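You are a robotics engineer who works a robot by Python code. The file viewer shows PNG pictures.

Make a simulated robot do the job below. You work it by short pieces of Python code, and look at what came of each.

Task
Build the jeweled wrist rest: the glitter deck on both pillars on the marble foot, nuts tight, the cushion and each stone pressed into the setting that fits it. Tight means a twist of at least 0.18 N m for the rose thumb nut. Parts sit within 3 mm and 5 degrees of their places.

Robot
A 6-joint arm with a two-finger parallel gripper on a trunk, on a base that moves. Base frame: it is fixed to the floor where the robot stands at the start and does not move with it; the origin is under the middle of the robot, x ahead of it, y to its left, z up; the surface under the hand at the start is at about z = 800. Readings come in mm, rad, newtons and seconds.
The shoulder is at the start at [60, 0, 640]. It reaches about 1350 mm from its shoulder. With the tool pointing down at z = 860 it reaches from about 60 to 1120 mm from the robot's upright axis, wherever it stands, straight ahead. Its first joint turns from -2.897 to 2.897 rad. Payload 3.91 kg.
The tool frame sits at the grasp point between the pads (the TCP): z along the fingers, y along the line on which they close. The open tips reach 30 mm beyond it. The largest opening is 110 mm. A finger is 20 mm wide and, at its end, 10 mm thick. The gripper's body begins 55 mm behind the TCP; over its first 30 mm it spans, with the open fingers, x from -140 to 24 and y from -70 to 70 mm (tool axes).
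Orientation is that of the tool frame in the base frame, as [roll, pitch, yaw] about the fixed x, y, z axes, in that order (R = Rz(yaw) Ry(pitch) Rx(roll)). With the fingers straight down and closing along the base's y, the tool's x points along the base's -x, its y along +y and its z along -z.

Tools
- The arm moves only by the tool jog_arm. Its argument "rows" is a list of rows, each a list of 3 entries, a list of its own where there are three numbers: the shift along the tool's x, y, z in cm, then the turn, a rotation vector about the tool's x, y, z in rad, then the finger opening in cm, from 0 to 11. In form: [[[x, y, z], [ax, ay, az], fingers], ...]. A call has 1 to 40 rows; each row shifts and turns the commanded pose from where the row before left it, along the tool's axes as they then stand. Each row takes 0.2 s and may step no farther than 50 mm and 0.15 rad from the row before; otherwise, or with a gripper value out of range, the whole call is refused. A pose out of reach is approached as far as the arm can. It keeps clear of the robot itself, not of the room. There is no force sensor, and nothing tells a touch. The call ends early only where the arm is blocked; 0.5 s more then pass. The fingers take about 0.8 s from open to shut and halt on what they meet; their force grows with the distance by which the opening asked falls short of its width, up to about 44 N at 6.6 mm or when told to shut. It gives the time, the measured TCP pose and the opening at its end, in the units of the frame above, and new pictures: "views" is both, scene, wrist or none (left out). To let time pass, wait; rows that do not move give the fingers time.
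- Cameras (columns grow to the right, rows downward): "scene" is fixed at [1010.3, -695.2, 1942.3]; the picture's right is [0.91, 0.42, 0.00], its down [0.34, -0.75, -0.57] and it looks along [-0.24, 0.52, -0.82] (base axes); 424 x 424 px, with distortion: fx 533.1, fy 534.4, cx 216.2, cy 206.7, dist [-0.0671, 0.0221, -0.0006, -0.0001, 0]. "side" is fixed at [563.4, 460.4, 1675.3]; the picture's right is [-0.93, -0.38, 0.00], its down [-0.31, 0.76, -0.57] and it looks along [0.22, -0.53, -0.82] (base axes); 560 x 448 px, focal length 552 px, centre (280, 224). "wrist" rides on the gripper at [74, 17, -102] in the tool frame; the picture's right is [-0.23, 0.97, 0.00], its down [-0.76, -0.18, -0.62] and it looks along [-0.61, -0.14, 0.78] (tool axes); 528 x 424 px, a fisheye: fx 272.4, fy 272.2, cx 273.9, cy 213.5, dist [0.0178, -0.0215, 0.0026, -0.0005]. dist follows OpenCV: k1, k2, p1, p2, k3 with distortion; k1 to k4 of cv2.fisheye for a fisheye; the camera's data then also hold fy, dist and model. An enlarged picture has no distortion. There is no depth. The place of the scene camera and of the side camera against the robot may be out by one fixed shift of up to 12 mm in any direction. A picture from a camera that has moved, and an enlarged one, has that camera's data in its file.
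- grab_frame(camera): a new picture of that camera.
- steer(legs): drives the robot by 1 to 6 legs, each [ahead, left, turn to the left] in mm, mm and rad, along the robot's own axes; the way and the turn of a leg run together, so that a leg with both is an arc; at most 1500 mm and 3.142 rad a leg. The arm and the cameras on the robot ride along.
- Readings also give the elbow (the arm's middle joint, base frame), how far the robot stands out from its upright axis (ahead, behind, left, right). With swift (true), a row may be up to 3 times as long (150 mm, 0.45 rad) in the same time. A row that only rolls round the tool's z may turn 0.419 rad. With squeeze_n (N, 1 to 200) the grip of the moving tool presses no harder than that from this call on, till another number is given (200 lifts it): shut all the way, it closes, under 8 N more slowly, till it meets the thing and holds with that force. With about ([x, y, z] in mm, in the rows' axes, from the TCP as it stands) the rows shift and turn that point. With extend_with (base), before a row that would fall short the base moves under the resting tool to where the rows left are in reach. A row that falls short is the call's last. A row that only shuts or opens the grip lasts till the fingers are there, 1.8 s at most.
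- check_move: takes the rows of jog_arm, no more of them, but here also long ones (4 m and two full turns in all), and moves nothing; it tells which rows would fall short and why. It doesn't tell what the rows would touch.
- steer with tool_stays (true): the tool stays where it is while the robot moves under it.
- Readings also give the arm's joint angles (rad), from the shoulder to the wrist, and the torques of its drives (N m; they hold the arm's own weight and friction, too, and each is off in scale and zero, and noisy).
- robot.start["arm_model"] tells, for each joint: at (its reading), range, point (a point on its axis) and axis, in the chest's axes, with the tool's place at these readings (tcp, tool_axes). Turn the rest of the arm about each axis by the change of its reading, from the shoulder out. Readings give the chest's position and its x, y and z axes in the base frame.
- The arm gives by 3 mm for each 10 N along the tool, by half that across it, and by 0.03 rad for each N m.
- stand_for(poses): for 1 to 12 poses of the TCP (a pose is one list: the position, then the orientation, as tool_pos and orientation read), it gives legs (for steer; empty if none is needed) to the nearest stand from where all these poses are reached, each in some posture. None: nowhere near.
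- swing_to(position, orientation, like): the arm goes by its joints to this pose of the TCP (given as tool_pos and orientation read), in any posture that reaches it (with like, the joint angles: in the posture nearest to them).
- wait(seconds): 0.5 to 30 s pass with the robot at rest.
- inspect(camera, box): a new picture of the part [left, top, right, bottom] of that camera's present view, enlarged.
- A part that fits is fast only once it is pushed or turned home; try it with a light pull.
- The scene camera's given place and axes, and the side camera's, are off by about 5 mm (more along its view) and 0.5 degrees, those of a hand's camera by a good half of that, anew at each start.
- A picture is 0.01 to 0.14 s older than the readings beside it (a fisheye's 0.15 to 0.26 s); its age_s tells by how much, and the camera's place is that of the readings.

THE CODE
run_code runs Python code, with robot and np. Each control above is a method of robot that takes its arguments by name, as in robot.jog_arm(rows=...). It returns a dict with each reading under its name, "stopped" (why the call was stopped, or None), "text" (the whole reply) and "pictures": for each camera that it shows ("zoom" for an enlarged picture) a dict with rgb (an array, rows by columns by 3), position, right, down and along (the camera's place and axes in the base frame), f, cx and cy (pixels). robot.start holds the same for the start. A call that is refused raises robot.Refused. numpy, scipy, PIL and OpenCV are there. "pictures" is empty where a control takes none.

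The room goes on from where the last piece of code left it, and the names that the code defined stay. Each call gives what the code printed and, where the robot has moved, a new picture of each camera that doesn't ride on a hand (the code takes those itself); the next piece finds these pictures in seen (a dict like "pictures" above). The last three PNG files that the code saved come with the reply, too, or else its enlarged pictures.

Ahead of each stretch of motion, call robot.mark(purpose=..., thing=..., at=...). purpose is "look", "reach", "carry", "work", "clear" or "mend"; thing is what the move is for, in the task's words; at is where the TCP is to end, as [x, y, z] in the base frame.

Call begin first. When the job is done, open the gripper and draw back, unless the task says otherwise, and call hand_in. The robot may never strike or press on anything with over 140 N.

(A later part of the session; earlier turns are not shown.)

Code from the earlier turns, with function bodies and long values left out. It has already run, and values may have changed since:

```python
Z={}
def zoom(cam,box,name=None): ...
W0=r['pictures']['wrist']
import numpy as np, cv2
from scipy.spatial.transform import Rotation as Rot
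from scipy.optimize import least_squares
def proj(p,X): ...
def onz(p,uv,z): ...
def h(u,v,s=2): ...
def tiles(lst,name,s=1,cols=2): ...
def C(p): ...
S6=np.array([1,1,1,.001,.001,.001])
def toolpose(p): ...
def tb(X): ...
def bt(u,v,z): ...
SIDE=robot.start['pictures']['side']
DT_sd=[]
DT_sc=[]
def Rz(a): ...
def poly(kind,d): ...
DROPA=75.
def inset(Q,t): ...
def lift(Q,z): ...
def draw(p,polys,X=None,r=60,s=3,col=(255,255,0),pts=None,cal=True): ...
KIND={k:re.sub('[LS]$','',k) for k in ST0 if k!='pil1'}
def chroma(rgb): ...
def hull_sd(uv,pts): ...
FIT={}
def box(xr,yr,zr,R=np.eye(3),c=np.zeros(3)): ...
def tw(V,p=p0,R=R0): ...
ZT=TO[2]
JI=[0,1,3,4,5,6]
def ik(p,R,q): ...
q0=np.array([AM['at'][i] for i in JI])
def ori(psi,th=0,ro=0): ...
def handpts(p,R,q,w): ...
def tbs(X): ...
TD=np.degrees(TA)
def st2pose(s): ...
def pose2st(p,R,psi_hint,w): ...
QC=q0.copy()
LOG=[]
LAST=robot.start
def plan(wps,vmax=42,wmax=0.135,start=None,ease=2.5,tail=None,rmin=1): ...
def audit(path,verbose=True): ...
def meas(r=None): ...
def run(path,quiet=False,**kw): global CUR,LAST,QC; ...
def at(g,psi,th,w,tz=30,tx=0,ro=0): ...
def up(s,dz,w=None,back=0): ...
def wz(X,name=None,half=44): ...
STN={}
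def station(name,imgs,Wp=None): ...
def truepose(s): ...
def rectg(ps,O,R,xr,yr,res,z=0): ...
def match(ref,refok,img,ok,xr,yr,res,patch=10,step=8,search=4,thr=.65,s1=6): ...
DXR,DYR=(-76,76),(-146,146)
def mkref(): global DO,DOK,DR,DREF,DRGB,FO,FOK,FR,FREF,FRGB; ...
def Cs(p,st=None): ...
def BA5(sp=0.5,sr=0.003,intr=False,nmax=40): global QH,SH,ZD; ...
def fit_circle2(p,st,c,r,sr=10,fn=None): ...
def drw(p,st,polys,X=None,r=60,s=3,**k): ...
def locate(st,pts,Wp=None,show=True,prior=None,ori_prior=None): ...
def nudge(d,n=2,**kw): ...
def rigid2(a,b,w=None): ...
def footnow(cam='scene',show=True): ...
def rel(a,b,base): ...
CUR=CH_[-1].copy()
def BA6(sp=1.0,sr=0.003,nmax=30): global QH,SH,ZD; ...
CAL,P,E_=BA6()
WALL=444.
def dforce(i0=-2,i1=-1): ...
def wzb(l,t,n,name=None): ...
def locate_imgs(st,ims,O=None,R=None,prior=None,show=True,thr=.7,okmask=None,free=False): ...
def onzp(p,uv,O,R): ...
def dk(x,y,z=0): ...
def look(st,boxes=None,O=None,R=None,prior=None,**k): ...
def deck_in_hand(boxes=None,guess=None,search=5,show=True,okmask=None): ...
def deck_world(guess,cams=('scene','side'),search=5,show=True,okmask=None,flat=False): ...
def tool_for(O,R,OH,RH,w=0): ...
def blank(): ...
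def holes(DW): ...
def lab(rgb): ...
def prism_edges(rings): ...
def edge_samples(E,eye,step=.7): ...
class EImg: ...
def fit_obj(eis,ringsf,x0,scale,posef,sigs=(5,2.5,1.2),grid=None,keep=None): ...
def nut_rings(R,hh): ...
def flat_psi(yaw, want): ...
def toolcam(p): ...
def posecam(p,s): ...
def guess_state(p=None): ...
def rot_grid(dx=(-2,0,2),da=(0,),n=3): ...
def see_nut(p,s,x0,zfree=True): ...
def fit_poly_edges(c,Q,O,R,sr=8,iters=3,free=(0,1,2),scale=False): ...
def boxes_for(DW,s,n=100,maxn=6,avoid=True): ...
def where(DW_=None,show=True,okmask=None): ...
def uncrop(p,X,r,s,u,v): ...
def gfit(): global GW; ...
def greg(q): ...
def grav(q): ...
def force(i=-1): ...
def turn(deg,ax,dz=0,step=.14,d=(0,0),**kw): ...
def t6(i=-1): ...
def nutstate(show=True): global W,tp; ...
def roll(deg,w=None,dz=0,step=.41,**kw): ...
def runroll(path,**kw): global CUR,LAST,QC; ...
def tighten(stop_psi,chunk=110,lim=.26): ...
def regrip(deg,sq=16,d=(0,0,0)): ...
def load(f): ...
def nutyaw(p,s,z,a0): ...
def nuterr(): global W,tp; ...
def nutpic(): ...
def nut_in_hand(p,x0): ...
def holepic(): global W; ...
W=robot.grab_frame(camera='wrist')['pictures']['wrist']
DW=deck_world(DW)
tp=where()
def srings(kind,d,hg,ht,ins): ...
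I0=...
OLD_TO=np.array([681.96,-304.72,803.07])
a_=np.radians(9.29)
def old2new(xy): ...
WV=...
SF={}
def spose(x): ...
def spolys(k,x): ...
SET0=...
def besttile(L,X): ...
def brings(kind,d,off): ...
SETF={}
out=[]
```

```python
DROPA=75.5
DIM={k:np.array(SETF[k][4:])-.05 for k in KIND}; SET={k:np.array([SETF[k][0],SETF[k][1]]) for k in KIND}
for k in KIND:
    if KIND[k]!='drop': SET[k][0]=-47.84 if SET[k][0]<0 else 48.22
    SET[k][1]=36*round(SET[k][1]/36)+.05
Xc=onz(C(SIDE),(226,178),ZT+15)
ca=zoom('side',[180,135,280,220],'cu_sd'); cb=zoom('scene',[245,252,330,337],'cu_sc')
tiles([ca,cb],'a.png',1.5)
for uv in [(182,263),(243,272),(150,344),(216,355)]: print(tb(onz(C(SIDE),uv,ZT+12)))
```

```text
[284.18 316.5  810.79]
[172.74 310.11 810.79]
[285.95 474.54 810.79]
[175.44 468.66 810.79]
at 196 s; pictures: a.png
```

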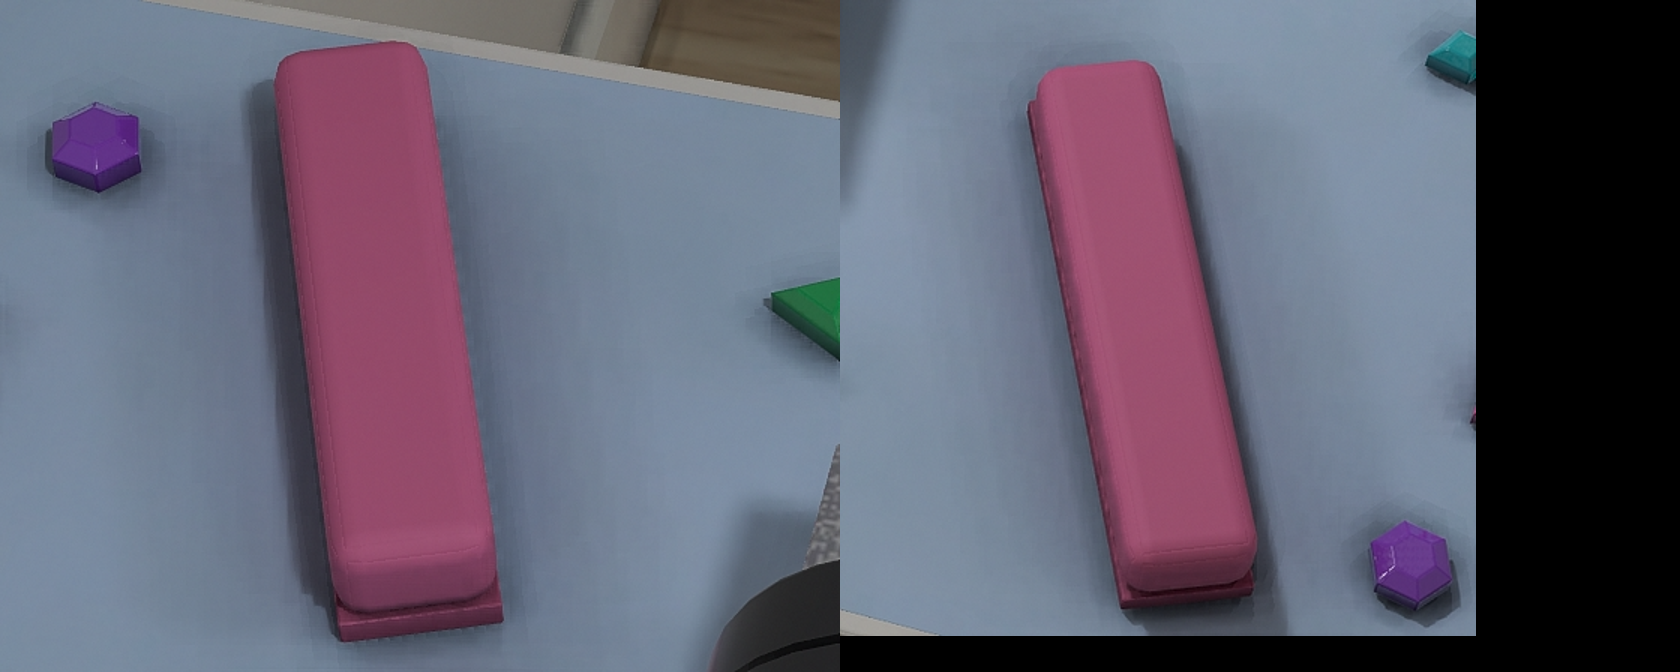

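```python
ca_,cb_=C(ca),C(cb)
A=[onz(ca_,h(*uv,1.5),ZT) for uv in ((341,641),(503,622))]; B=[onz(cb_,h(*uv,1.5),ZT) for uv in ((1120-840,608),(1252-840,595))]
print(np.linalg.norm(A[0]-A[1]),np.linalg.norm(B[0]-B[1]),np.linalg.norm((A[0]+A[1]-B[0]-B[1])/2))
cc=(A[0]+A[1]+B[0]+B[1])/4; d=(A[0]+A[1]-B[0]-B[1]); cy=np.arctan2(d[1],d[0])-np.pi/2; print(cc,np.degrees(cy),tb(cc))
def rbox(hx,hy,z0,z1,r,n=4):
    "points on a rounded box"
    t=np.linspace(0,np.pi/2,n); S=np.array([[np.cos(a)*np.cos(b),np.sin(a)*np.cos(b),np.sin(b)] for a in t for b in t])*r
    return np.vstack([(S+[hx-r,hy-r,(z1-z0)/2-r])*[sx,sy,sz] for sx in(1,-1) for sy in(1,-1) for sz in(1,-1)])+[0,0,(z0+z1)/2]
def pink_contour(p):
    ch=chroma(p['rgb']); sc=(ch[...,0]-ch[...,1]); big=cv2.resize(sc.astype(np.float32),None,fx=3,fy=3,interpolation=cv2.INTER_CUBIC)
    m=(big>0.075).astype(np.uint8); c=max(cv2.findContours(m,cv2.RETR_EXTERNAL,cv2.CHAIN_APPROX_NONE)[0],key=len)[:,0]; return (c[::6]+.5)/3
cts=[(c,pink_contour(c)) for c in (ca_,cb_)]
def cush_sd(c,pts,O,R,g):
    a=hull_sd(proj(c,box((-g[0],g[0]),(-g[1],g[1]),(0,g[2]))@R.T+O),pts); b=hull_sd(proj(c,rbox(g[3],g[4],g[2]-g[7],g[5],g[6])@R.T+O),pts); return np.minimum(a,b)
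s=least_squares(lambda x:np.concatenate([cush_sd(c,pts,np.r_[x[:2],ZT],Rz(x[2]),x[3:]) for c,pts in cts]+[[x[10]*3]]),np.r_[cc[:2],cy,20,84,6,20,84,27,6,0],loss='soft_l1',f_scale=.5)
CU=s.x[:3]; CG=s.x[3:]; print(s.x,np.degrees(CU[2]),np.median(np.abs(s.fun)))
# frame
X=dk(0,0); eis=[EImg(C(Z['sd_deck'])),EImg(C(Z['sc_deck']))]
x,sc=fit_obj(eis,lambda x:[lift(poly('rec',x[3:5]),0),lift(poly('rec',x[3:5]),x[5]),lift(poly('rec',x[3:5]-x[6]),x[5]+.001)],[0.18,0,0,23.3,87.3,6,2.2],[.3,.3,.002,.2,.2,.3,.2],lambda x:(dk(x[0],x[1]),DR@Rz(x[2])),sigs=(1.5,1)); print('frame',x); blank()
```

```text
39.673700299430415 40.12821466693569 168.81946071917494
[ 929.05 -153.31  798.79] 31.052192500263 [263.07 108.34 798.79]
[ 929.08 -153.35    0.54   19.83   84.6     8.6    20.09   85.04   33.91    8.05    0.06] 30.933479111063583 0.14504875058473488
frame [ 0.21  0.07  0.   23.46 88.47  5.47  2.82]
at 196 s; pictures: a.png
```

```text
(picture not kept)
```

```python
ZT=799.0; HG=7.8; HT=12.0
def crown(k): Q=poly(KIND[k],DIM[k]); c=np.array([{'dropL':2.0,'dropS':1.5}.get(k,0),0]); return c+(Q-c)*.57
def kr(k): Q=poly(KIND[k],DIM[k]); return [lift(Q,0),lift(Q,HG),lift(crown(k),HT)]
SYM={'rnd':30,'hex':60,'tri':120,'sq':90,'rec':180,'rho':180,'drop':360}
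def grips(k):
    "closing directions (deg, stone frame), width, centre"
    Q=poly(KIND[k],DIM[k]); out=[]
    for i in range(len(Q)):
        e=Q[(i+1)%len(Q)]-Q[i]; n=np.array([e[1],-e[0]])/np.linalg.norm(e); t=e/np.linalg.norm(e); a=np.degrees(np.arctan2(n[1],n[0]))
        if KIND[k]=='drop' and not (np.linalg.norm(e)>9 or abs(abs(a)-90)<3): continue
        s=Q@n; far=Q[s<s.min()+.15]@t; near=Q[[i,(i+1)%len(Q)]]@t
        tc=(max(far.min(),near.min())+min(far.max(),near.max()))/2
        if KIND[k]=='drop' and np.linalg.norm(e)>9: tc=np.sign(near.mean())*2.5
        for aa in (a,a+180):
            if not any(abs((aa-o[0]+180)%360-180)<1 for o in out): out.append((aa%360,s.max()-s.min(),n*(s.max()+s.min())/2+t*tc))
    return out
def pdist(A,B):
    "gap between convex polygons (negative: overlap)"
    best=-1e9
    for P1,P2 in((A,B),(B,A)):
        e=np.roll(P1,-1,0)-P1; n=np.c_[e[:,1],-e[:,0]]/np.linalg.norm(e,axis=1)[:,None]; n*=np.sign(((P1-P1.mean(0))*n).sum(1))[:,None]
        best=max(best,((P2@n.T).min(0)-(P1*n).sum(1)).max())
    return best
def fpolys(c,a,w,th=10,hx=10):
    R=Rz(np.radians(a))[:2,:2]; return [np.array([[s*w/2,-hx],[s*(w/2+th),-hx],[s*(w/2+th),hx],[s*w/2,hx]])@R.T+c for s in(1,-1)]
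def rectp(x0,x1,y0,y1): return np.array([[x0,y0],[x1,y0],[x1,y1],[x0,y1]],float)
def place_gap(k,g,placed,extra=4):
    F=fpolys(SET[k]+g[2],g[0],g[1]+extra); obs=[rectp(-23.3,23.7,-88.5,88.5)]+[poly('rnd',[13])+[1,s*122] for s in(1,-1)]+[poly(KIND[j],DIM[j])+SET[j] for j in placed if j!=k]
    return min(pdist(f,o) for f in F for o in obs)
SP={k:np.array(SF[k][:3]) for k in KIND}
def pick_gap(k,g,left,extra=10):
    R=Rz(SP[k][2])[:2,:2]; F=fpolys(SP[k][:2]+R@g[2],g[0]+np.degrees(SP[k][2]),g[1]+extra,15,12)
    obs=[poly(KIND[j],DIM[j])@Rz(SP[j][2])[:2,:2].T+SP[j][:2] for j in left if j!=k]+[poly('rec',[20,85])@Rz(CU[2])[:2,:2].T+CU[:2],poly('rec',[71,141])@DW[1][:2,:2].T+DW[0][:2]]
    obs+=[np.array([bt(u,v,0)[:2] for u,v in rectp(170,288,v0-9,v0+9)]) for v0 in (313,471.5)]
    return min(pdist(f,o) for f in F for o in obs)
DYAW=np.degrees(np.arctan2(DW[1][1,0],DW[1][0,0])); OPT={}
def wrap(a,c=0): return (a-c+180)%360-180+c
for k in KIND:
    OPT[k]=[]; gs=grips(k); az=np.degrees(np.arctan2(SP[k][1],SP[k][0])); X=DW[0]+DW[1]@[*SET[k],0]; az2=np.degrees(np.arctan2(X[1],X[0])); txt=[]
    for g in gs:
        psi=wrap(g[0]+np.degrees(SP[k][2])-90,az); c=np.r_[SP[k][:2]+Rz(SP[k][2])[:2,:2]@g[2],ZT+5]; s=at(c,psi,0,g[1]+10); pp,RR=st2pose(s)
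        b,f=handpts(pp,RR,ik(pp,RR,np.r_[q0[:5],np.radians(az-psi)]),s[6]); cw=WALL-max(tbs(b)[:,0].max(),tbs(f)[:,0].max()); pg=pick_gap(k,g,KIND)
        if abs(psi-az)>163 or pg<2 or cw<-2: continue
        for m in range(0,360,SYM[KIND[k]]):
            g2=((g[0]+m)%360,g[1],Rz(np.radians(m))[:2,:2]@g[2]); psi2=wrap(g2[0]+DYAW-90,az2); gap=place_gap(k,g2,KIND)
            if abs(psi2-az2)<=163: OPT[k].append(dict(g=g,m=m,psi=psi,psi2=psi2,cw=cw,pg=pg,gap=gap))
    print(k,'pick psi(wall):',sorted({(round(o['psi']),round(o['cw']),round(o['g'][1],1)) for o in OPT[k]})); print('    place psi(gap):',sorted({(round(o['psi2']),round(float(o['gap']),1)) for o in OPT[k]}))
```

```text
hexL pick psi(wall): [(-123, -1, np.float64(22.3)), (-63, 12, np.float64(22.3)), (117, 27, np.float64(22.3))]
    place psi(gap): [(-140, 4.3), (-80, 1.3), (-20, 2.6), (40, 4.3), (100, 1.3), (160, 2.6)]
dropL pick psi(wall): [(-86, 8, np.float64(20.0)), (94, 8, np.float64(20.0))]
    place psi(gap): [(-136, 4.8), (44, 4.8)]
sqL pick psi(wall): []
    place psi(gap): []
rhoS pick psi(wall): [(-116, 16, np.float64(13.6))]
    place psi(gap): [(-136, 5.4), (44, 5.4)]
rndS pick psi(wall): [(-116, 10, np.float64(18.1)), (-86, 35, np.float64(18.1)), (-56, 2, np.float64(18.1)), (94, 35, np.float64(18.1)), (124, 32, np.float64(18.1)), (154, 18, np.float64(18.1))]
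    place psi(gap): [(-155, 2.9), (-125, 3.9), (-95, 7.7), (-65, 12.3), (-35, 3.9), (-5, 2.9), (25, 2.9), (55, 3.9), (85, 7.7), (115, 12.3), (145, 3.9)]
rhoL pick psi(wall): [(-90, 1, np.float64(17.9)), (90, 1, np.float64(17.9))]
    place psi(gap): [(-136, 4.4), (44, 4.4)]
recS pick psi(wall): [(-86, 56, np.float64(12.0)), (94, 56, np.float64(12.0))]
    place psi(gap): [(10, 5.1)]
triS pick psi(wall): [(-107, 37, np.float64(16.3)), (73, 16, np.float64(16.3)), (133, 45, np.float64(16.3))]
    place psi(gap): [(-140, -0.1), (-80, 7.1), (-20, 1.0), (40, -0.1), (100, 7.1), (160, 1.0)]
rndL pick psi(wall): [(-124, 8, np.float64(23.9)), (-94, 37, np.float64(23.9)), (-64, 23, np.float64(23.9)), (86, 32, np.float64(23.9)), (116, 37, np.float64(23.9)), (146, 33, np.float64(23.9)), (176, 3, np.float64(23.9))]
    place psi(gap): [(-125, 4.6), (-95, 4.8), (-65, 14.3), (-35, 4.6), (-5, 2.6), (25, 2.6), (55, 4.6), (85, 4.8), (115, 14.3), (145, 4.6)]
recL pick psi(wall): [(-117, 255, np.float64(15.8)), (-27, 203, np.float64(27.7)), (63, 228, np.float64(15.8)), (153, 265, np.float64(27.7))]
    place psi(gap): [(-80, -1.3), (10, 6.3), (100, -1.3)]
triL pick psi(wall): [(-142, 190, np.float64(21.4)), (-82, 223, np.float64(21.4)), (-22, 150, np.float64(21.4)), (38, 149, np.float64(21.4)), (98, 223, np.float64(21.4))]
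    place psi(gap): [(-140, 0.6), (-80, -1.7), (-20, 0.9), (40, 0.6), (100, -1.7), (160, 0.9)]
hexS pick psi(wall): [(-131, 256, np.float64(16.9)), (-71, 289, np.float64(16.9)), (-11, 206, np.float64(16.9)), (49, 220, np.float64(16.9)), (109, 289, np.float64(16.9))]
    place psi(gap): [(-140, 3.6), (-80, 4.1), (-20, 5.2), (40, 3.6), (100, 4.1), (160, 5.2)]
sqS pick psi(wall): [(-109, 331, np.float64(15.4)), (-19, 266, np.float64(15.4)), (71, 309, np.float64(15.4))]
    place psi(gap): [(-80, 4.9), (10, 3.9), (100, 4.9)]
dropS pick psi(wall): [(-118, 331, np.float64(15.1)), (-83, 352, np.float64(15.3)), (-49, 310, np.float64(15.1)), (62, 303, np.float64(15.1)), (131, 351, np.float64(15.1))]
    place psi(gap): [(-136, 5.5), (-25, 3.2), (10, 5.5), (44, 5.5), (155, 3.2)]
at 196 s; pictures: none, as the robot has not moved
```

```python
def visible_glitter(s,placed=()):
    gy,gx=np.nonzero(cv2.erode(DOK.astype(np.uint8),np.ones((25,25),np.uint8))[::16,::16]); X=lift(np.c_[gx*4-76,146-gy*4],0)@DW[1].T+DW[0]
    c=posecam(W0,s); uv=proj(c,X); d=(X-c['position'])@c['along']/np.linalg.norm(X-c['position'],axis=1)
    return int(((d>.6)&(uv[:,1]>5)&(uv[:,1]<280-(uv[:,0]-90)*.15)&~((uv[:,0]>185)&(uv[:,0]<345)&(uv[:,1]>145))).sum())
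ks=[k for k in KIND if k!='sqL']
for k in ks:
    for o in OPT[k]:
        o['g2']=((o['g'][0]+o['m'])%360,o['g'][1],Rz(np.radians(o['m']))[:2,:2]@o['g'][2]); o['vis']=visible_glitter(at(DW[0]+DW[1]@[*SET[k],8],o['psi2'],0,0))
        o['nb']={j:place_gap(k,o['g2'],[j]) for j in ks if j!=k and np.linalg.norm(SET[j]-SET[k])<45}; o['g0']=place_gap(k,o['g2'],[])
SXY={k:(DW[0]+DW[1]@[*SET[k],0])[:2] for k in KIND}
def leg(a,pa,b,pb): return max(np.linalg.norm(a-b)/38+3,abs(pa-pb)/7.7+2)
beam=[(0,[],CUR[:2],CUR[3])]
for it in range(len(ks)):
    nx={}
    for c,seq,xy,ps_ in beam:
        done=[s_[0] for s_ in seq]
        for k in ks:
            if k in done: continue
            if it==0 and k!='recL': continue
            for i,o in enumerate(OPT[k]):
                gap=min([o['g0']]+[v for j,v in o['nb'].items() if j in done])
                if gap<2.4 or (o['cw']<7 and k!='rhoL') or o['vis']<40: continue
                cc=c+leg(xy,ps_,SP[k][:2],o['psi'])+leg(SP[k][:2],o['psi'],SXY[k],o['psi2'])+max(0,4-gap)*1.5+max(0,20-o['cw'])*.25+max(0,120-o['vis'])*.03-(25 if k in('triL','triS') else 0)*0
                key=(frozenset(done+[k]),k,round(o['psi2']))
                if key not in nx or nx[key][0]>cc: nx[key]=(cc,seq+[(k,i,gap)],SXY[k],o['psi2'])
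    base={k:min(leg(SP[k][:2],o['psi'],SXY[k],o['psi2'])+np.linalg.norm(SP[k][:2]-DW[0][:2])/38+3+max(0,20-o['cw'])*.25 for o in OPT[k] if o['cw']>=7 or k=='rhoL') for k in ks}
    beam=sorted(nx.values(),key=lambda b:b[0]-sum(base[s_[0]] for s_ in b[1])-(8 if any(s_[0]=='triL' for s_ in b[1]) else 0))[:1500]
best=min(beam,key=lambda b:b[0]); SEQ=[(k,OPT[k][i]) for k,i,g in best[1]]; print(best[0])
for k,i,g in best[1]: o=OPT[k][i]; print(k,'pick %.0f place %.0f w %.1f wall %.0f pickgap %.0f gap %.1f vis %d'%(o['psi'],o['psi2'],o['g'][1],o['cw'],o['pg'],g,o['vis']),o['g'][2])
```

```text
298.2738233500405
recL pick 63 place 10 w 15.8 wall 228 pickgap 34 gap 14.5 vis 513 [0. 0.]
hexS pick -11 place -20 w 16.9 wall 206 pickgap 24 gap 5.4 vis 448 [-0. -0.]
rndS pick -86 place -125 w 18.1 wall 35 pickgap 35 gap 10.0 vis 391 [0. 0.]
triL pick -142 place -140 w 21.4 wall 190 pickgap 34 gap 4.5 vis 771 [-1.79  3.09]
dropL pick -86 place 44 w 20.0 wall 8 pickgap 41 gap 16.3 vis 54 [1.94 1.6 ]
dropS pick 62 place 155 w 15.1 wall 303 pickgap 10 gap 9.0 vis 359 [ 1.96 -1.56]
triS pick 133 place 100 w 16.3 wall 45 pickgap 15 gap 7.1 vis 373 [2.71 0.  ]
hexL pick 117 place 40 w 22.3 wall 27 pickgap 17 gap 4.3 vis 751 [-0. -0.]
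recS pick 94 place 10 w 12.0 wall 56 pickgap 16 gap 5.1 vis 790 [0. 0.]
rndL pick -64 place -65 w 23.9 wall 23 pickgap 28 gap 14.3 vis 222 [-0.  0.]
rhoL pick -90 place -136 w 17.9 wall 1 pickgap 16 gap 4.4 vis 192 [-0.  0.]
rhoS pick -116 place -136 w 13.6 wall 16 pickgap 33 gap 5.4 vis 525 [-0.  0.]
sqS pick -109 place -80 w 15.4 wall 331 pickgap 13 gap 4.9 vis 411 [0. 0.]
at 196 s; pictures: none, as the robot has not moved
```

```python
PLACED=[]; LEFT=list(KIND); CUSH_ON=False; OFF0=np.array([-1.5,1.0,2.7,0.1,0,0.05,0])
def heightmap(xy,rad):
    z=ZT+14.5; d=np.abs((xy-DW[0][:2])@DW[1][:2,:2])
    if d[0]<71+rad and d[1]<141+rad: z=DW[0][2]+14.5
    if CUSH_ON:
        if d[0]<20+rad and d[1]<85+rad: z=DW[0][2]+34
    else:
        d=np.abs((xy-CU[:2])@Rz(CU[2])[:2,:2])
        if d[0]<20+rad and d[1]<85+rad: z=max(z,ZT+34)
    return z
def transit(B,exit=14,entry=12,hang=0,rad=34,margin=9,vmax=38,A=None):
    A=(CUR if A is None else A).copy(); B=np.array(B,float)
    tip=lambda s:tw([0,0,30],*st2pose(s)); a,b=tip(A),tip(B); L=np.linalg.norm((b-a)[:2]); fs=np.linspace(0,1,41)
    zr=np.array([heightmap((a+(b-a)*f)[:2],rad)+margin+hang-OFF0[2] for f in fs]); zr[(fs*L<7)|((1-fs)*L<7)]=0
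    zr[0]=a[2]+exit; zr[-1]=b[2]+entry; zr=np.maximum(zr,zr[0]+(zr[-1]-zr[0])*fs+min(14,L*.06)*np.sin(np.pi*fs))
    env=np.array([max(zr[i]+(zr[j]-zr[i])*(n-i)/max(j-i,1) for i in range(n+1) for j in range(n,41)) for n in range(41)])
    u=np.array([tb(a+(b-a)*f)[0] for f in fs]); om=np.interp(u,[285,330],[1,.12]); dl=np.hypot(L/40,np.gradient(env)); g=np.cumsum(om*dl); g=(g-g[0])/(g[-1]-g[0])
    wps=[]
    for i in (0,2,5,10,15,20,25,30,35,38,40):
        o=A[3:6]+(B[3:6]-A[3:6])*g[i]; P_=a+(b-a)*fs[i]; P_[2]=env[i]; wps.append(at(P_,o[0],o[1],A[6]+(B[6]-A[6])*np.clip(g[i]*1.2,0,1),ro=o[2]))
    big=abs(B[3]-A[3])>75
    return plan(wps+[B],vmax=vmax,wmax=.26 if big else .14,ease=3,start=A),big
def go(B,minwall=12,**k):
    global W
    path,big=transit(B,**k); o=audit(path,False)
    print('rows',len(path),'wall %.0f body %.0f jm %.2f'%(o[:,0].min(),o[:,1].min(),o[:,3].min()))
    assert o[:,0].min()>=minwall and o[:,3].min()>.08 and len(path)<=40
    r=run(path,quiet=True,views='wrist',**({'swift':True} if big else {})); W=r['pictures']['wrist']; assert not r['stopped']
def mark(p,t,s): robot.mark(purpose=p,thing=t,at=[round(float(x),1) for x in s[:3]])
NAME={k:{'L':'large ','S':'small '}[k[-1]]+{'rnd':'round','hex':'hexagonal','tri':'triangular','sq':'square','rec':'rectangular','rho':'rhombic','drop':'teardrop'}[KIND[k]]+' stone' for k in KIND}
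def fit_stone(c,k,x0,z=ZT,wide=True,zfree=False,keep=None,R0_=np.eye(3)):
    e=EImg(c); e.k=np.clip(c['f']/np.linalg.norm(np.r_[x0[:2],z]-c['position'])/9,.35,1.3); rg=kr(k)
    x,sc=fit_obj([e],lambda x:rg,[*x0[:3],z],[.5,.5,.03,.6*zfree],lambda x:(np.array([x[0],x[1],x[3]]),R0_@Rz(x[2])),sigs=(5,2.5,1.2) if wide else (2.5,1.2),grid=rot_grid(range(-8,9,2),n=3+zfree) if wide else None,keep=keep)
    return x,sc
def inview(X,s,m=16):
    c=posecam(W0,s); u,v=proj(c,X)[0]; d=(X-c['position'])@c['along']/np.linalg.norm(X-c['position']); hw=s[6]*1.0+62
    return d>.6 and m<v<280-(u-90)*.15-m and m<u<528-m and not(abs(u-268)<hw*.9+m and v>140-m)
def pose_est(k=None,show=True):
    "hand pose from readings, glitter and loose stones of known place"
    s=guess_state(); s[6]=LAST['grip_width']; s[:3]=.75*s[:3]+.25*(CUR+OFF0)[:3]
    if visible_glitter(s)>45:
        try:
            t=where(show=False)
            if np.abs(t-s)[:3].max()<5 and LOCQ[0]>40 and LOCQ[1]<.15:
                if show: print('pose by glitter',(t-CUR)[:6],'n,sd',LOCQ)
                return t
        except Exception as ex: print('no glitter',ex)
    obs=[]
    cand=sorted([j for j in LEFT if j!=k and inview(np.r_[SP[j][:2],ZT+6],s)],key=lambda j:np.linalg.norm(SP[j][:2]-s[:2]))[:5]
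    for j in ([k] if k else [])+cand:
        X=np.r_[SP[j][:2],ZT+6]; p=wz(X); c=posecam(p,s); x,sc=fit_stone(c,j,SP[j])
        if sc>.7: obs.append((p,np.r_[SP[j][:2],ZT+7],proj(c,np.r_[x[:2],ZT+7])[0],j,sc))
    def res(d):
        t=s.copy(); t[:6]+=d; return np.concatenate([(onz(posecam(p,t),uv,X[2])-X)[:2]/.2 for p,X,uv,j,sc in obs]+[d/[1.3,1.3,.9,.2,.15,.15]])
    r=least_squares(res,np.zeros(6),loss='cauchy',f_scale=2.5); t=s.copy(); t[:6]+=r.x
    if show: print('pose by stones',[(o[3],round(o[4],1)) for o in obs],(t-CUR)[:6],'dz %.2f sdz %.2f'%(r.x[2],np.sqrt(np.linalg.inv(r.jac.T@r.jac)[2,2])),'res %.1f'%np.abs(r.fun).max())
    return t
LOCQ=[0,0]
def locate_imgs(st,ims,O=None,R=None,prior=None,show=True,thr=.7,okmask=None,free=False):
    O=DO if O is None else O; R=DR if R is None else R; station(st,[],ims[0]); E_.setdefault(st,np.zeros(6))
    if prior is not None:
        pp,RR=st2pose(prior); E_[st]=np.r_[pp-STN[st][0],Rot.from_matrix(RR@STN[st][1].T).as_rotvec()]
    e0=E_[st]/S6
    for it in range(3):
        ob_=[]
        for p in ims:
            c=Cs(p,st); g,ok,rgb=rectg(c,O,R,DXR,DYR,4); m=match(DREF,DOK if okmask is None else DOK&okmask,g,ok,DXR,DYR,4,6.5,3.5,search=5 if it==0 else 1.2,thr=.75 if it==0 else .82)
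            if len(m)>2: ob_.append((p,lift(m[:,:2],0)@R.T+O,proj(c,lift(m[:,2:4],0)@R.T+O),m))
        def res(x):
            E_[st]=x*S6; return np.concatenate([((onzp(Cs(p,st),uv,O,R)-X)@R)[:,:2].ravel()/.04 for p,X,uv,m in ob_]+[(x-e0)/np.array([1.5,1.5,1.5,3,3,3])])
        if it==0: E_[st]=least_squares(res,E_[st]/S6,loss='soft_l1',f_scale=5).x*S6
        s=least_squares(res,E_[st]/S6,loss='cauchy',f_scale=2); E_[st]=s.x*S6
    tp=pose2st(*truepose(st),CUR[3],CUR[6]); sd=np.sqrt(np.diag(np.linalg.inv(s.jac.T@s.jac))); LOCQ[:]=[sum(len(o[1]) for o in ob_),round(float(sd[:3].max()),2)]
    if show: print(st,LOCQ,'med %.3f'%(.04*np.median(np.abs(s.fun))),'true-cmd',(tp-CUR)[:6])
    return tp
TIPH=5.0
def gstate(k,o,x,w,th=0,ro=0):
    c=np.r_[x[:2]+Rz(x[2])[:2,:2]@o['g'][2],ZT+TIPH]; return at(c,wrap(o['g'][0]+np.degrees(x[2])-90,o['psi']),th,w,ro=ro)
def release(w,thing):
    mark('clear',thing,up(CUR,20)); run([up(CUR,0,w=w)],quiet=True)
def reach(k,o,extra=10,hov=15,minwall=12,ro=0):
    G=gstate(k,o,SP[k],o['g'][1]+extra,ro=ro); mark('reach',NAME[k],G); go(up(G,hov)-OFF0,minwall=minwall,exit=16,entry=12)
    s=pose_est(k); p=wz(np.r_[SP[k][:2],ZT+6]); c=posecam(p,s); x,sc=fit_stone(c,k,SP[k]); xz,_=fit_stone(c,k,x,wide=False,zfree=True)
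    print(k,'seen-known',x[:2]-SP[k][:2],'yaw %.1f'%np.degrees(x[2]-SP[k][2]),'score %.2f'%sc,'dz by size %.2f'%(xz[3]-ZT))
    return s,x,draw(c,[V@Rz(x[2]).T+[x[0],x[1],ZT] for V in kr(k)],np.r_[x[:2],ZT+5],190,1,cal=False)
k,o=SEQ[0]
release(36,'second rose thumb nut')
s,x,im=reach(k,o); tiles([W,im],'a.png')
```

```text
rows 10 wall 203 body 102 jm 0.71
pose by glitter [-3.01  2.03  4.09  0.34 -0.07 -0.01] n,sd [264, 0.03]
recL seen-known [0.17 0.24] yaw 0.7 score 1.55 dz by size 0.75
at 199 s; pictures: scene, side, a.png
```

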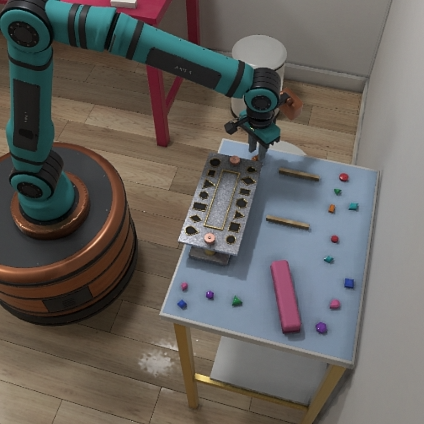

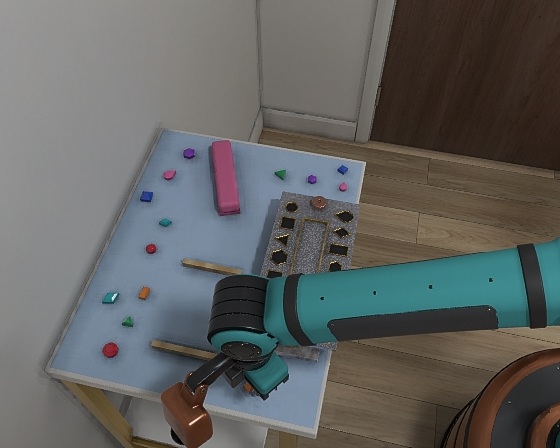

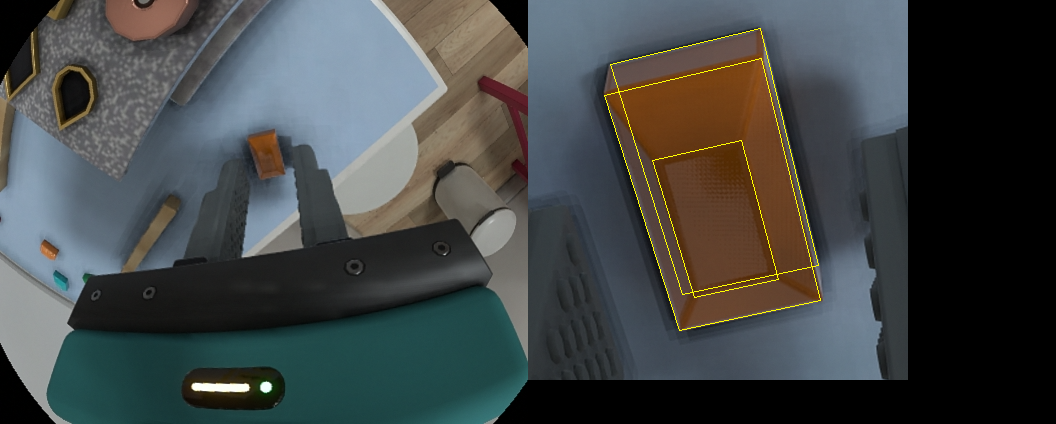

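```python
FL=np.diag([1,-1,-1.])
def stone_in_hand(k,O,R,wide=False,tilt=False,zfree=False):
    "refine the held stone's pose in the tool frame"
    p=wz(tw(O-[0,0,6],*toolpose(W))); c=toolcam(p); e=EImg(c); rg=kr(k); hw=LAST['grip_width']/2
    def posef(x): return O+R@[x[0],x[1],0]+(O-c['position'])/(O-c['position'])[2]*x[3],Rot.from_rotvec([0,x[4],0]).as_matrix()@R@Rz(x[2])
    def keep(c,X):   # drop what the +y finger hides
        t=(hw+.2-c['position'][1])/(X[:,1]-c['position'][1]-1e-9); Y=c['position']+(X-c['position'])*t[:,None]
        return ~((t>0)&(t<1)&(np.abs(Y[:,0])<10.5)&(Y[:,2]<30))&~((np.abs(X[:,1])>hw-.3)&(np.abs(X[:,0])<10)&(X[:,2]<30.5))
    n=3+zfree+tilt
    x,sc=fit_obj([e],lambda x:rg,np.zeros(5),[.4,.4,.03,.6*zfree,.02*tilt],posef,sigs=(5,2.5,1.2) if wide else (3,1.5,1.1),grid=rot_grid((-4,-2,0,2,4),(-2,0,2),n=n) if wide else None,keep=keep)
    O2,R2=posef(x); return O2,R2,x,sc,draw(c,[V@R2.T+O2 for V in rg],O2-[0,0,6],190,1,cal=False)
def grasp(k,o,s,x,ro=0,sq=200):
    global W,SH_
    G=gstate(k,o,x,CUR[6],ro=ro); d=G-s; d[6]=0; d[4:6]=(G-OFF0-CUR)[4:6]; T=CUR+d; w1=CUR+d*[.85,.85,.4,1,1,1,1]
    r=run(np.vstack([plan([w1,T],vmax=9,ease=2),up(T,0,w=0)]),quiet=True,views='wrist',squeeze_n=sq); W=r['pictures']['wrist']
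    s2=pose_est(); pp,RR=st2pose(s2); zt=tw([0,0,30],pp,RR)[2]-ZT
    O=RR.T@(np.r_[x[:2],ZT]-pp); R=RR.T@Rz(x[2]); gc=O+R@[*o['g'][2],0]; O[1]-=gc[1]
    if ro: R=Rot.from_rotvec([np.radians(s2[5]),0,0]).as_matrix()@R
    O,R,dx,sc,im=stone_in_hand(k,O,R,wide=True); xz=stone_in_hand(k,O,R,zfree=True,tilt=True)[2]
    print('gripped w %.1f tip height %.1f F'%(r['grip_width'],zt),force(),'in hand',O,'yaw shift %.1f score %.2f'%(np.degrees(dx[2]),sc),'dz by size %.2f tilt %.1f'%(xz[3],np.degrees(xz[4])))
    SH_=(O,R); return im
im=grasp(k,o,s,x); tiles([im],'a.png',cols=1)
```

```text
pose by glitter [-0.83  1.49  2.28  0.29 -0.07  0.22] n,sd [150, 0.04]
gripped w 14.8 tip height 3.2 F [-0.33 -0.93 -0.63] in hand [ 0.45  0.21 33.18] yaw shift 0.5 score 1.14 dz by size 0.70 tilt -2.6
at 201 s; pictures: scene, side, a.png
```

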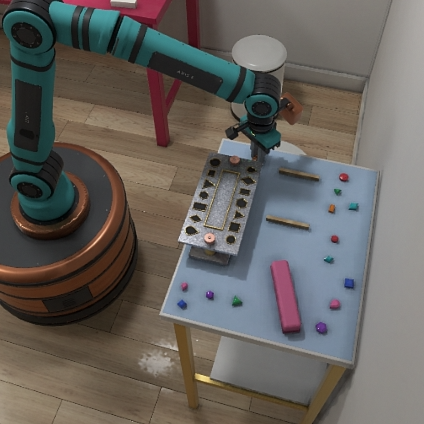

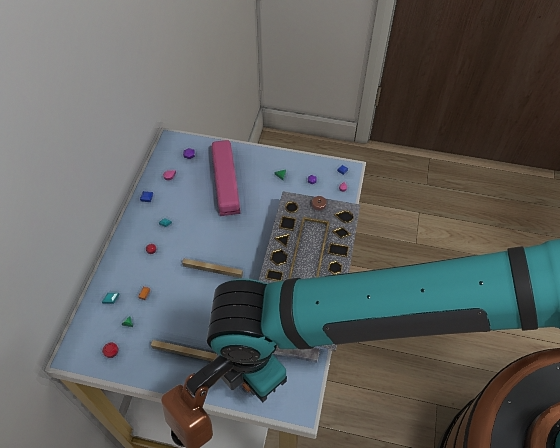

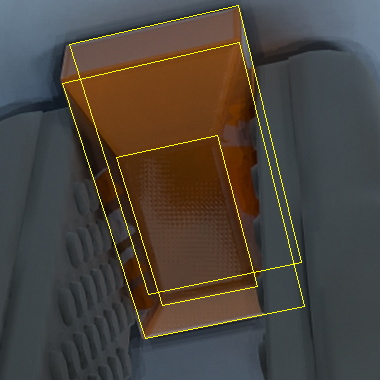

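```python
a=up(CUR,0,w=20); b=up(a,2.0); c=up(b,0,w=0)
r=run([a,b,c],quiet=True,views='wrist',squeeze_n=200); W=r['pictures']['wrist']
def held(k,o,x,ro=0):
    global SH_
    s2=pose_est(); pp,RR=st2pose(s2); zt=tw([0,0,30],pp,RR)[2]-ZT
    O=RR.T@(np.r_[x[:2],ZT]-pp); R=RR.T@Rz(x[2]); gc=O+R@[*o['g'][2],0]; O[1]-=gc[1]
    if ro: R=Rot.from_rotvec([np.radians(s2[5]),0,0]).as_matrix()@R
    O,R,dx,sc,im=stone_in_hand(k,O,R,wide=True); xz=stone_in_hand(k,O,R,zfree=True,tilt=True)[2]
    print('gripped w %.1f tip height %.1f F'%(LAST['grip_width'],zt),force(),'in hand',O,'yaw shift %.1f score %.2f'%(np.degrees(dx[2]),sc),'dz by size %.2f tilt %.1f'%(xz[3],np.degrees(xz[4])))
    SH_=(O,R); return im
im=held(k,o,x); tiles([im],'a.png',cols=1)
```

```text
pose by glitter [-1.09  2.29  2.07  0.31  0.02  0.17] n,sd [200, 0.03]
gripped w 14.8 tip height 5.0 F [-1.21 -0.75 -0.35] in hand [-0.    0.18 34.97] yaw shift 0.6 score 0.98 dz by size 0.61 tilt -3.6
at 202 s; pictures: scene, side, a.png
```

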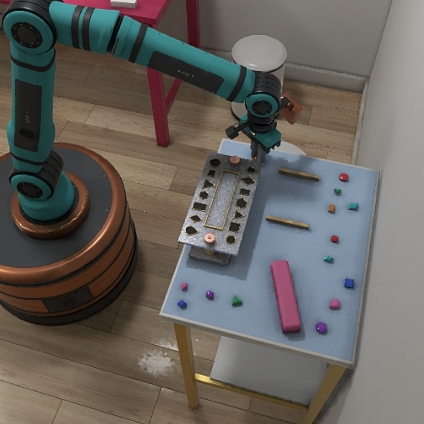

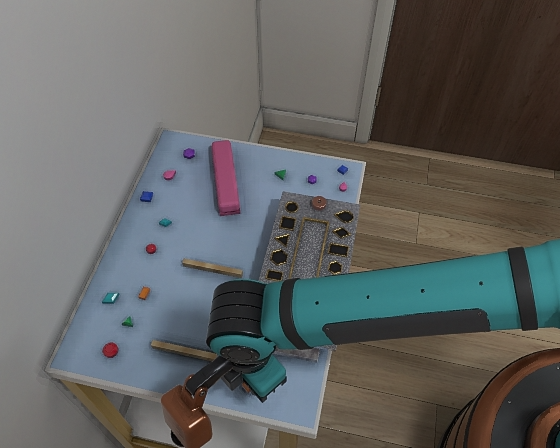

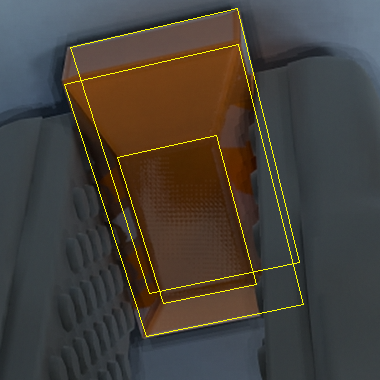

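```python
def set_pose(k,o): return DW[0]+DW[1]@[*SET[k],0],DW[1]@Rz(np.radians(o['m']))
def target(k,o,hgt,th=None):
    "tool state that puts the held stone hgt above its seat (yaw only from the in-hand pose)"
    O,R=set_pose(k,o); Rt=R@SH_[1].T; s=pose2st(np.zeros(3),Rt,o['psi2'],0); s[4]=o.get('th',0) if th is None else th; s[5]=0
    s[:3]=O+[0,0,hgt]-ori(*s[3:6])@SH_[0]; return s
def err(k,o,refit=True,show=True):
    global W,tp,SH_,IM
    W=robot.grab_frame(camera='wrist')['pictures']['wrist']; tp=where(show=False); pp,RR=st2pose(tp)
    if refit:
        O,R,dx,sc,IM=stone_in_hand(k,*SH_); SH_=(O,R)
    else: dx=np.zeros(5); sc=0
    O,R=set_pose(k,o); e=tw(SH_[0],pp,RR)-O; ya=np.degrees(Rot.from_matrix(RR@SH_[1]@R.T).as_rotvec()[2])
    if show: print('err',e,'yaw %.1f'%ya,'off',(tp-CUR)[:4],'F',force(),'inhand d',dx[:2],'%.1f sc %.1f'%(np.degrees(dx[2]),sc),LOCQ)
    return np.r_[e,ya]
OFF0=np.array([-1.1,1.1,2.3,0.15,0,0.05,0])
DW=deck_world(DW)
mark('carry',NAME[k],target(k,o,0)); go(target(k,o,7)-OFF0,hang=5,exit=16,entry=10)
e=err(k,o)
for i in range(2):
    LAST=robot.wait(seconds=0.6); LOG.append((CUR.copy(),meas(),QC.copy(),np.array(LAST['joint torques'])[JI],LAST['t'])); e=err(k,o,refit=False)
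def setpic(k,o):
    O,R=set_pose(k,o); p=wz(O+[0,0,6]); c=posecam(p,tp); pp,RR=st2pose(tp)
    return draw(c,[tw(V@SH_[1].T+SH_[0],pp,RR) for V in kr(k)[:2]]+[lift(inset(poly(KIND[k],DIM[k]),-2.9),3)@R.T+O],s=1,cal=False)
tiles([W,setpic(k,o)],'a.png')
```

```text
deck world: n [1018, 464] med 0.045 O [700.     1.21 862.71] normal(deg) [-0.01 -0.  ] yaw 9.73
rows 12 wall 218 body 95 jm 0.70
err [-0.73 -2.33  6.99] yaw 0.0 off [-1.81 -0.91  2.29  0.16] F [-2.73 -0.62 -0.33] inhand d [-0.04 -0.45] 0.0 sc 1.4 [774, 0.0]
err [-0.23 -1.51  6.74] yaw 0.0 off [-1.32 -0.1   2.04  0.18] F [-2.   -0.2  -0.27] inhand d [0. 0.] 0.0 sc 0.0 [772, 0.0]
err [-0.25 -1.5   6.77] yaw 0.0 off [-1.33 -0.09  2.07  0.18] F [-1.55 -0.15 -0.72] inhand d [0. 0.] 0.0 sc 0.0 [773, 0.0]
at 207 s; pictures: scene, side, a.png
```

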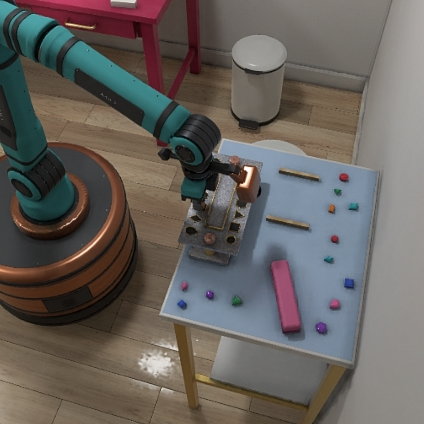

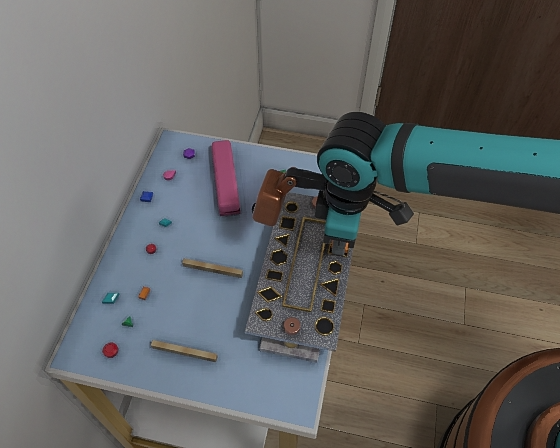

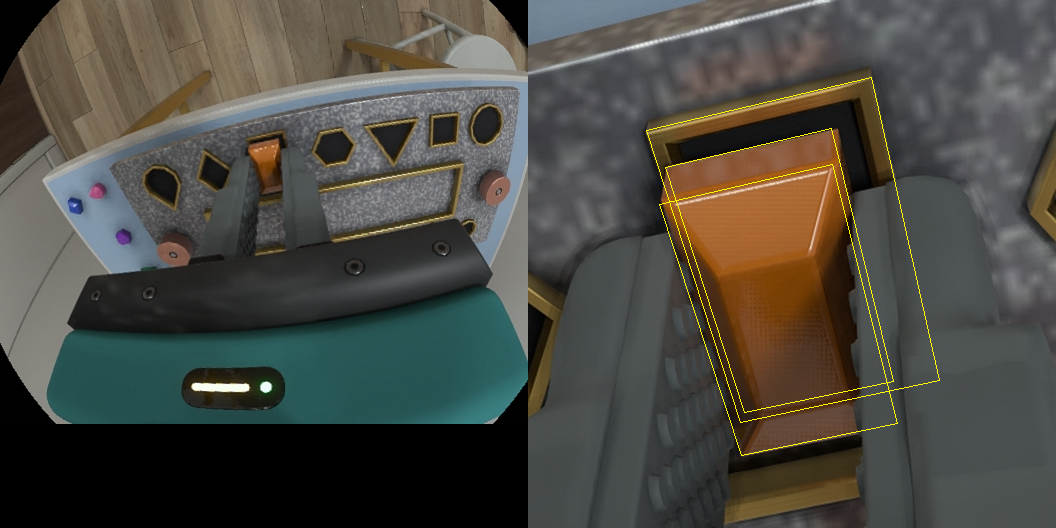

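```python
import inspect as _i
e=err(k,o); print(e)
im=setpic(k,o)
print(type(im))
tiles([im,W['rgb']],'a.png',1,2)
```

```text
err [-0.25 -1.5   6.77] yaw 0.1 off [-1.33 -0.09  2.07  0.18] F [-1.55 -0.15 -0.72] inhand d [-0.    0.01] 0.0 sc 1.4 [772, 0.0]
[-0.25 -1.5   6.77  0.05]
<class 'numpy.ndarray'>
at 207 s; pictures: a.png
```

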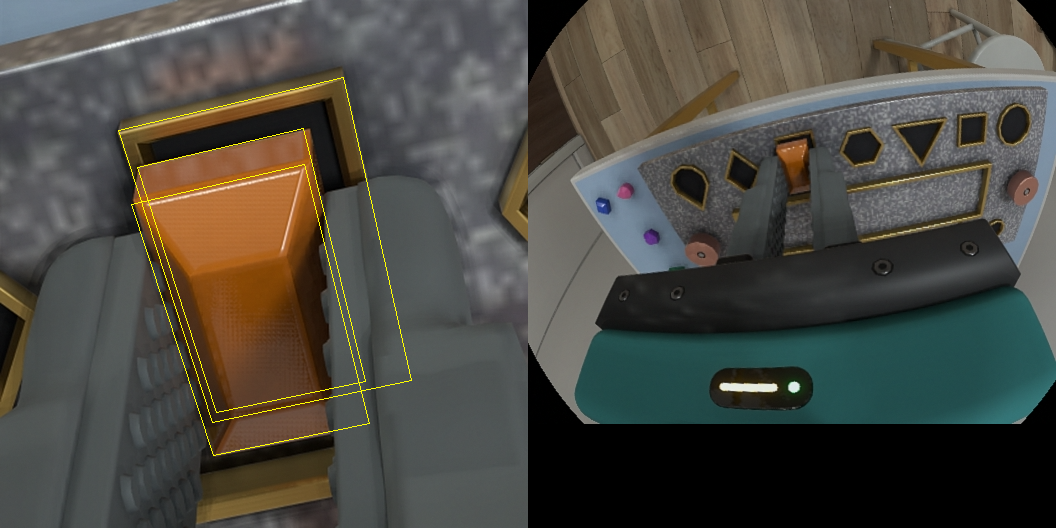

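```python
nudge([0.25,1.3,-2.9],2)
e=err(k,o); im=setpic(k,o); tiles([im],'a.png',1,1)
```

```text
t 207.5 stopped: None | meas [658.6  -42.2  902.1    9.32  -0.06  -0.26  14.8 ] | meas-cmd [-1.7   0.08  2.63  0.34 -0.06 -0.21] | tq [ -0.86 -17.4  -34.72  -0.02  -0.46  -0.23]
err [-0.26  0.7   3.62] yaw -1.0 off [-1.61  0.66  1.82  0.18] F [-2.28 -0.88  0.04] inhand d [0.03 0.15] -1.0 sc 1.4 [757, 0.0]
at 208 s; pictures: scene, side, a.png
```

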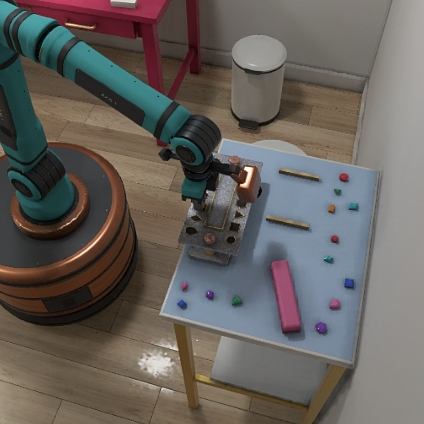

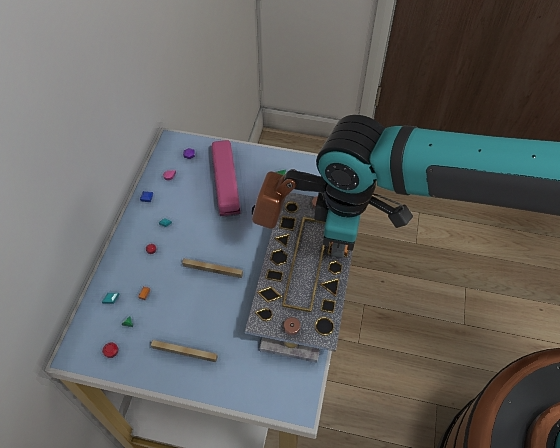

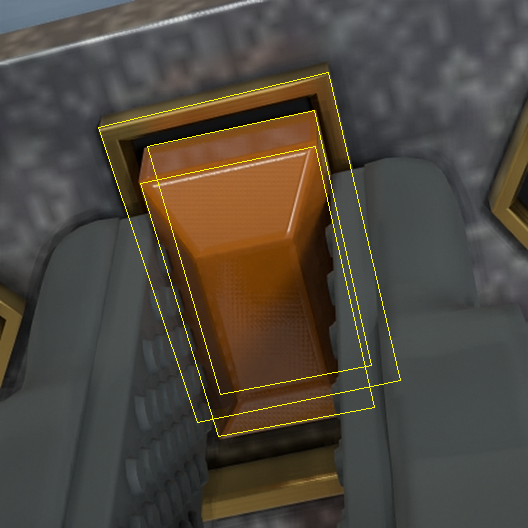

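```python
nudge([0.3,-0.3,-5.0],3)
e=err(k,o); im=setpic(k,o); tiles([im],'a.png',1,1)
```

```text
t 208.4 stopped: None | meas [660.3  -43.1  897.9    9.32   0.06  -0.15  14.8 ] | meas-cmd [-0.3  -0.52  3.43  0.34  0.06 -0.1 ] | tq [ -1.25 -16.24 -31.38   0.89  -0.19  -0.24]
err [0.78 0.66 0.43] yaw -1.0 off [-0.97  1.01  3.63  0.2 ] F [ 0.11 -2.35  4.01] inhand d [ 0.09 -0.05] -0.0 sc 1.3 [735, 0.0]
at 208 s; pictures: scene, side, a.png
```

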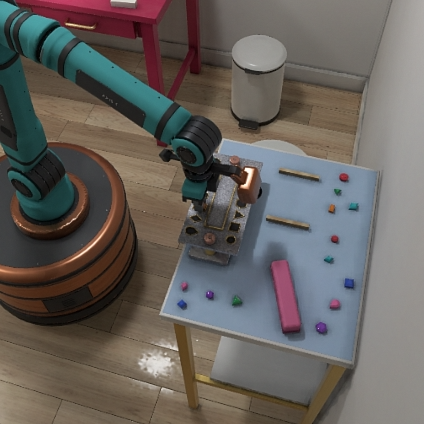

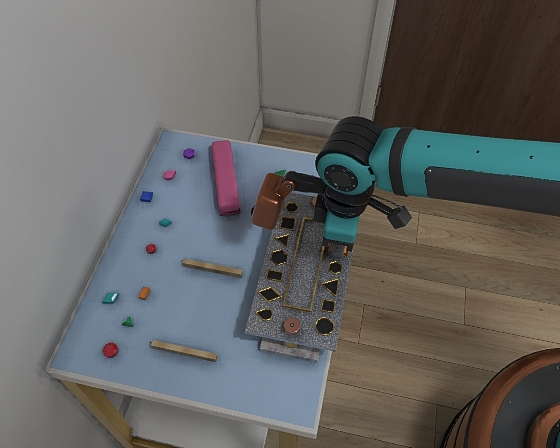

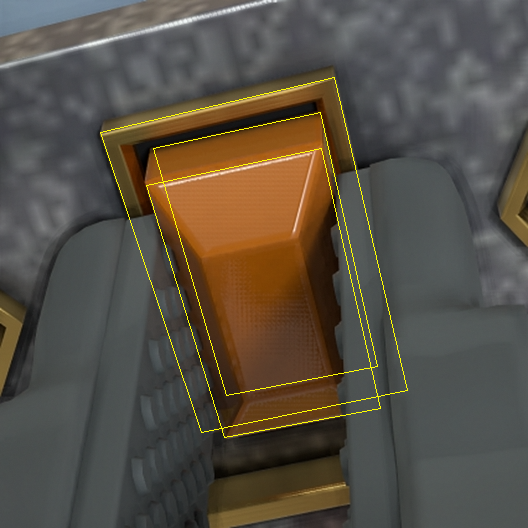

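```python
e=err(k,o); im=setpic(k,o); 
print(SH_)
p=wz(set_pose(k,o)[0]) if False else None
tiles([im],'a.png',1.6,1)
```

```text
err [0.78 0.67 0.43] yaw -0.9 off [-0.98  1.01  3.63  0.2 ] F [ 0.11 -2.35  4.01] inhand d [0. 0.] 0.0 sc 1.3 [735, 0.0]
(array([-0.09, -0.15, 34.97]), array([[-1.  , -0.01,  0.  ],
       [-0.01,  1.  , -0.  ],
       [-0.  , -0.  , -1.  ]]))
at 208 s; pictures: a.png
```

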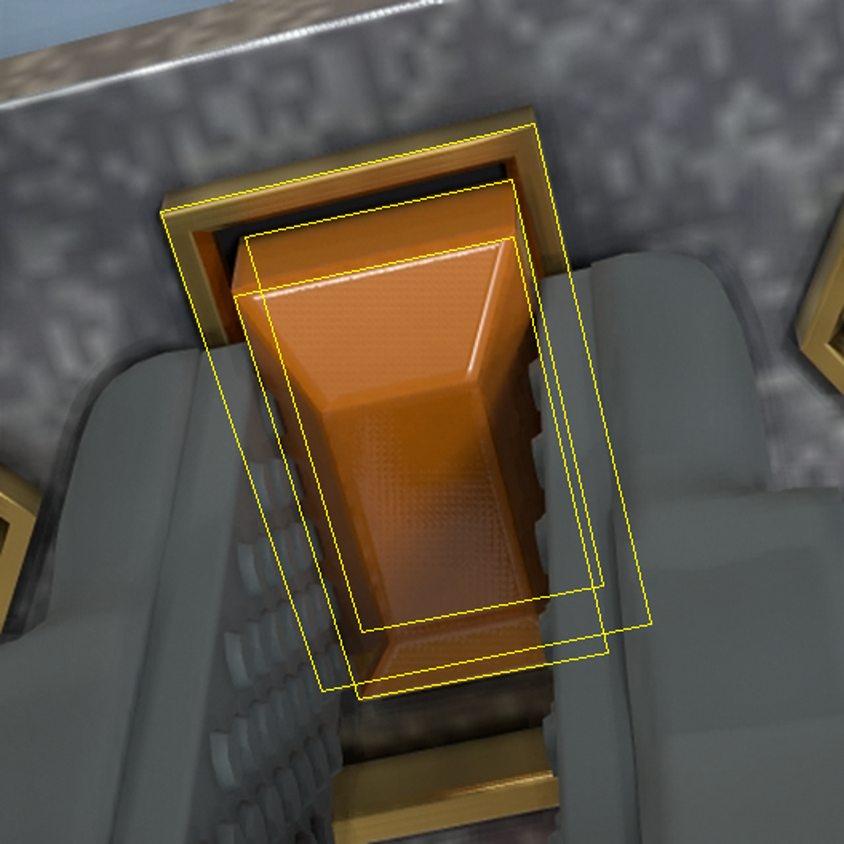

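```python
mark('work',NAME[k],CUR+OFF0)
nudge([0.2,-0.2,-3.6],2)
e=err(k,o); im=setpic(k,o); tiles([im],'a.png',1.3,1)
```

```text
t 209.0 stopped: None | meas [658.7  -42.   896.7    9.32  -0.06   0.03  14.8 ] | meas-cmd [-2.1   0.78  5.83  0.34 -0.06  0.08] | tq [ -3.58 -13.43 -26.74   1.39  -0.4   -0.24]
err [ 0.82 -0.14 -0.46] yaw -1.0 off [-1.27  0.51  6.34  0.2 ] F [ 1.11 -6.11 10.62] inhand d [0.01 0.  ] -0.1 sc 1.2 [738, 0.0]
at 209 s; pictures: scene, side, a.png
```

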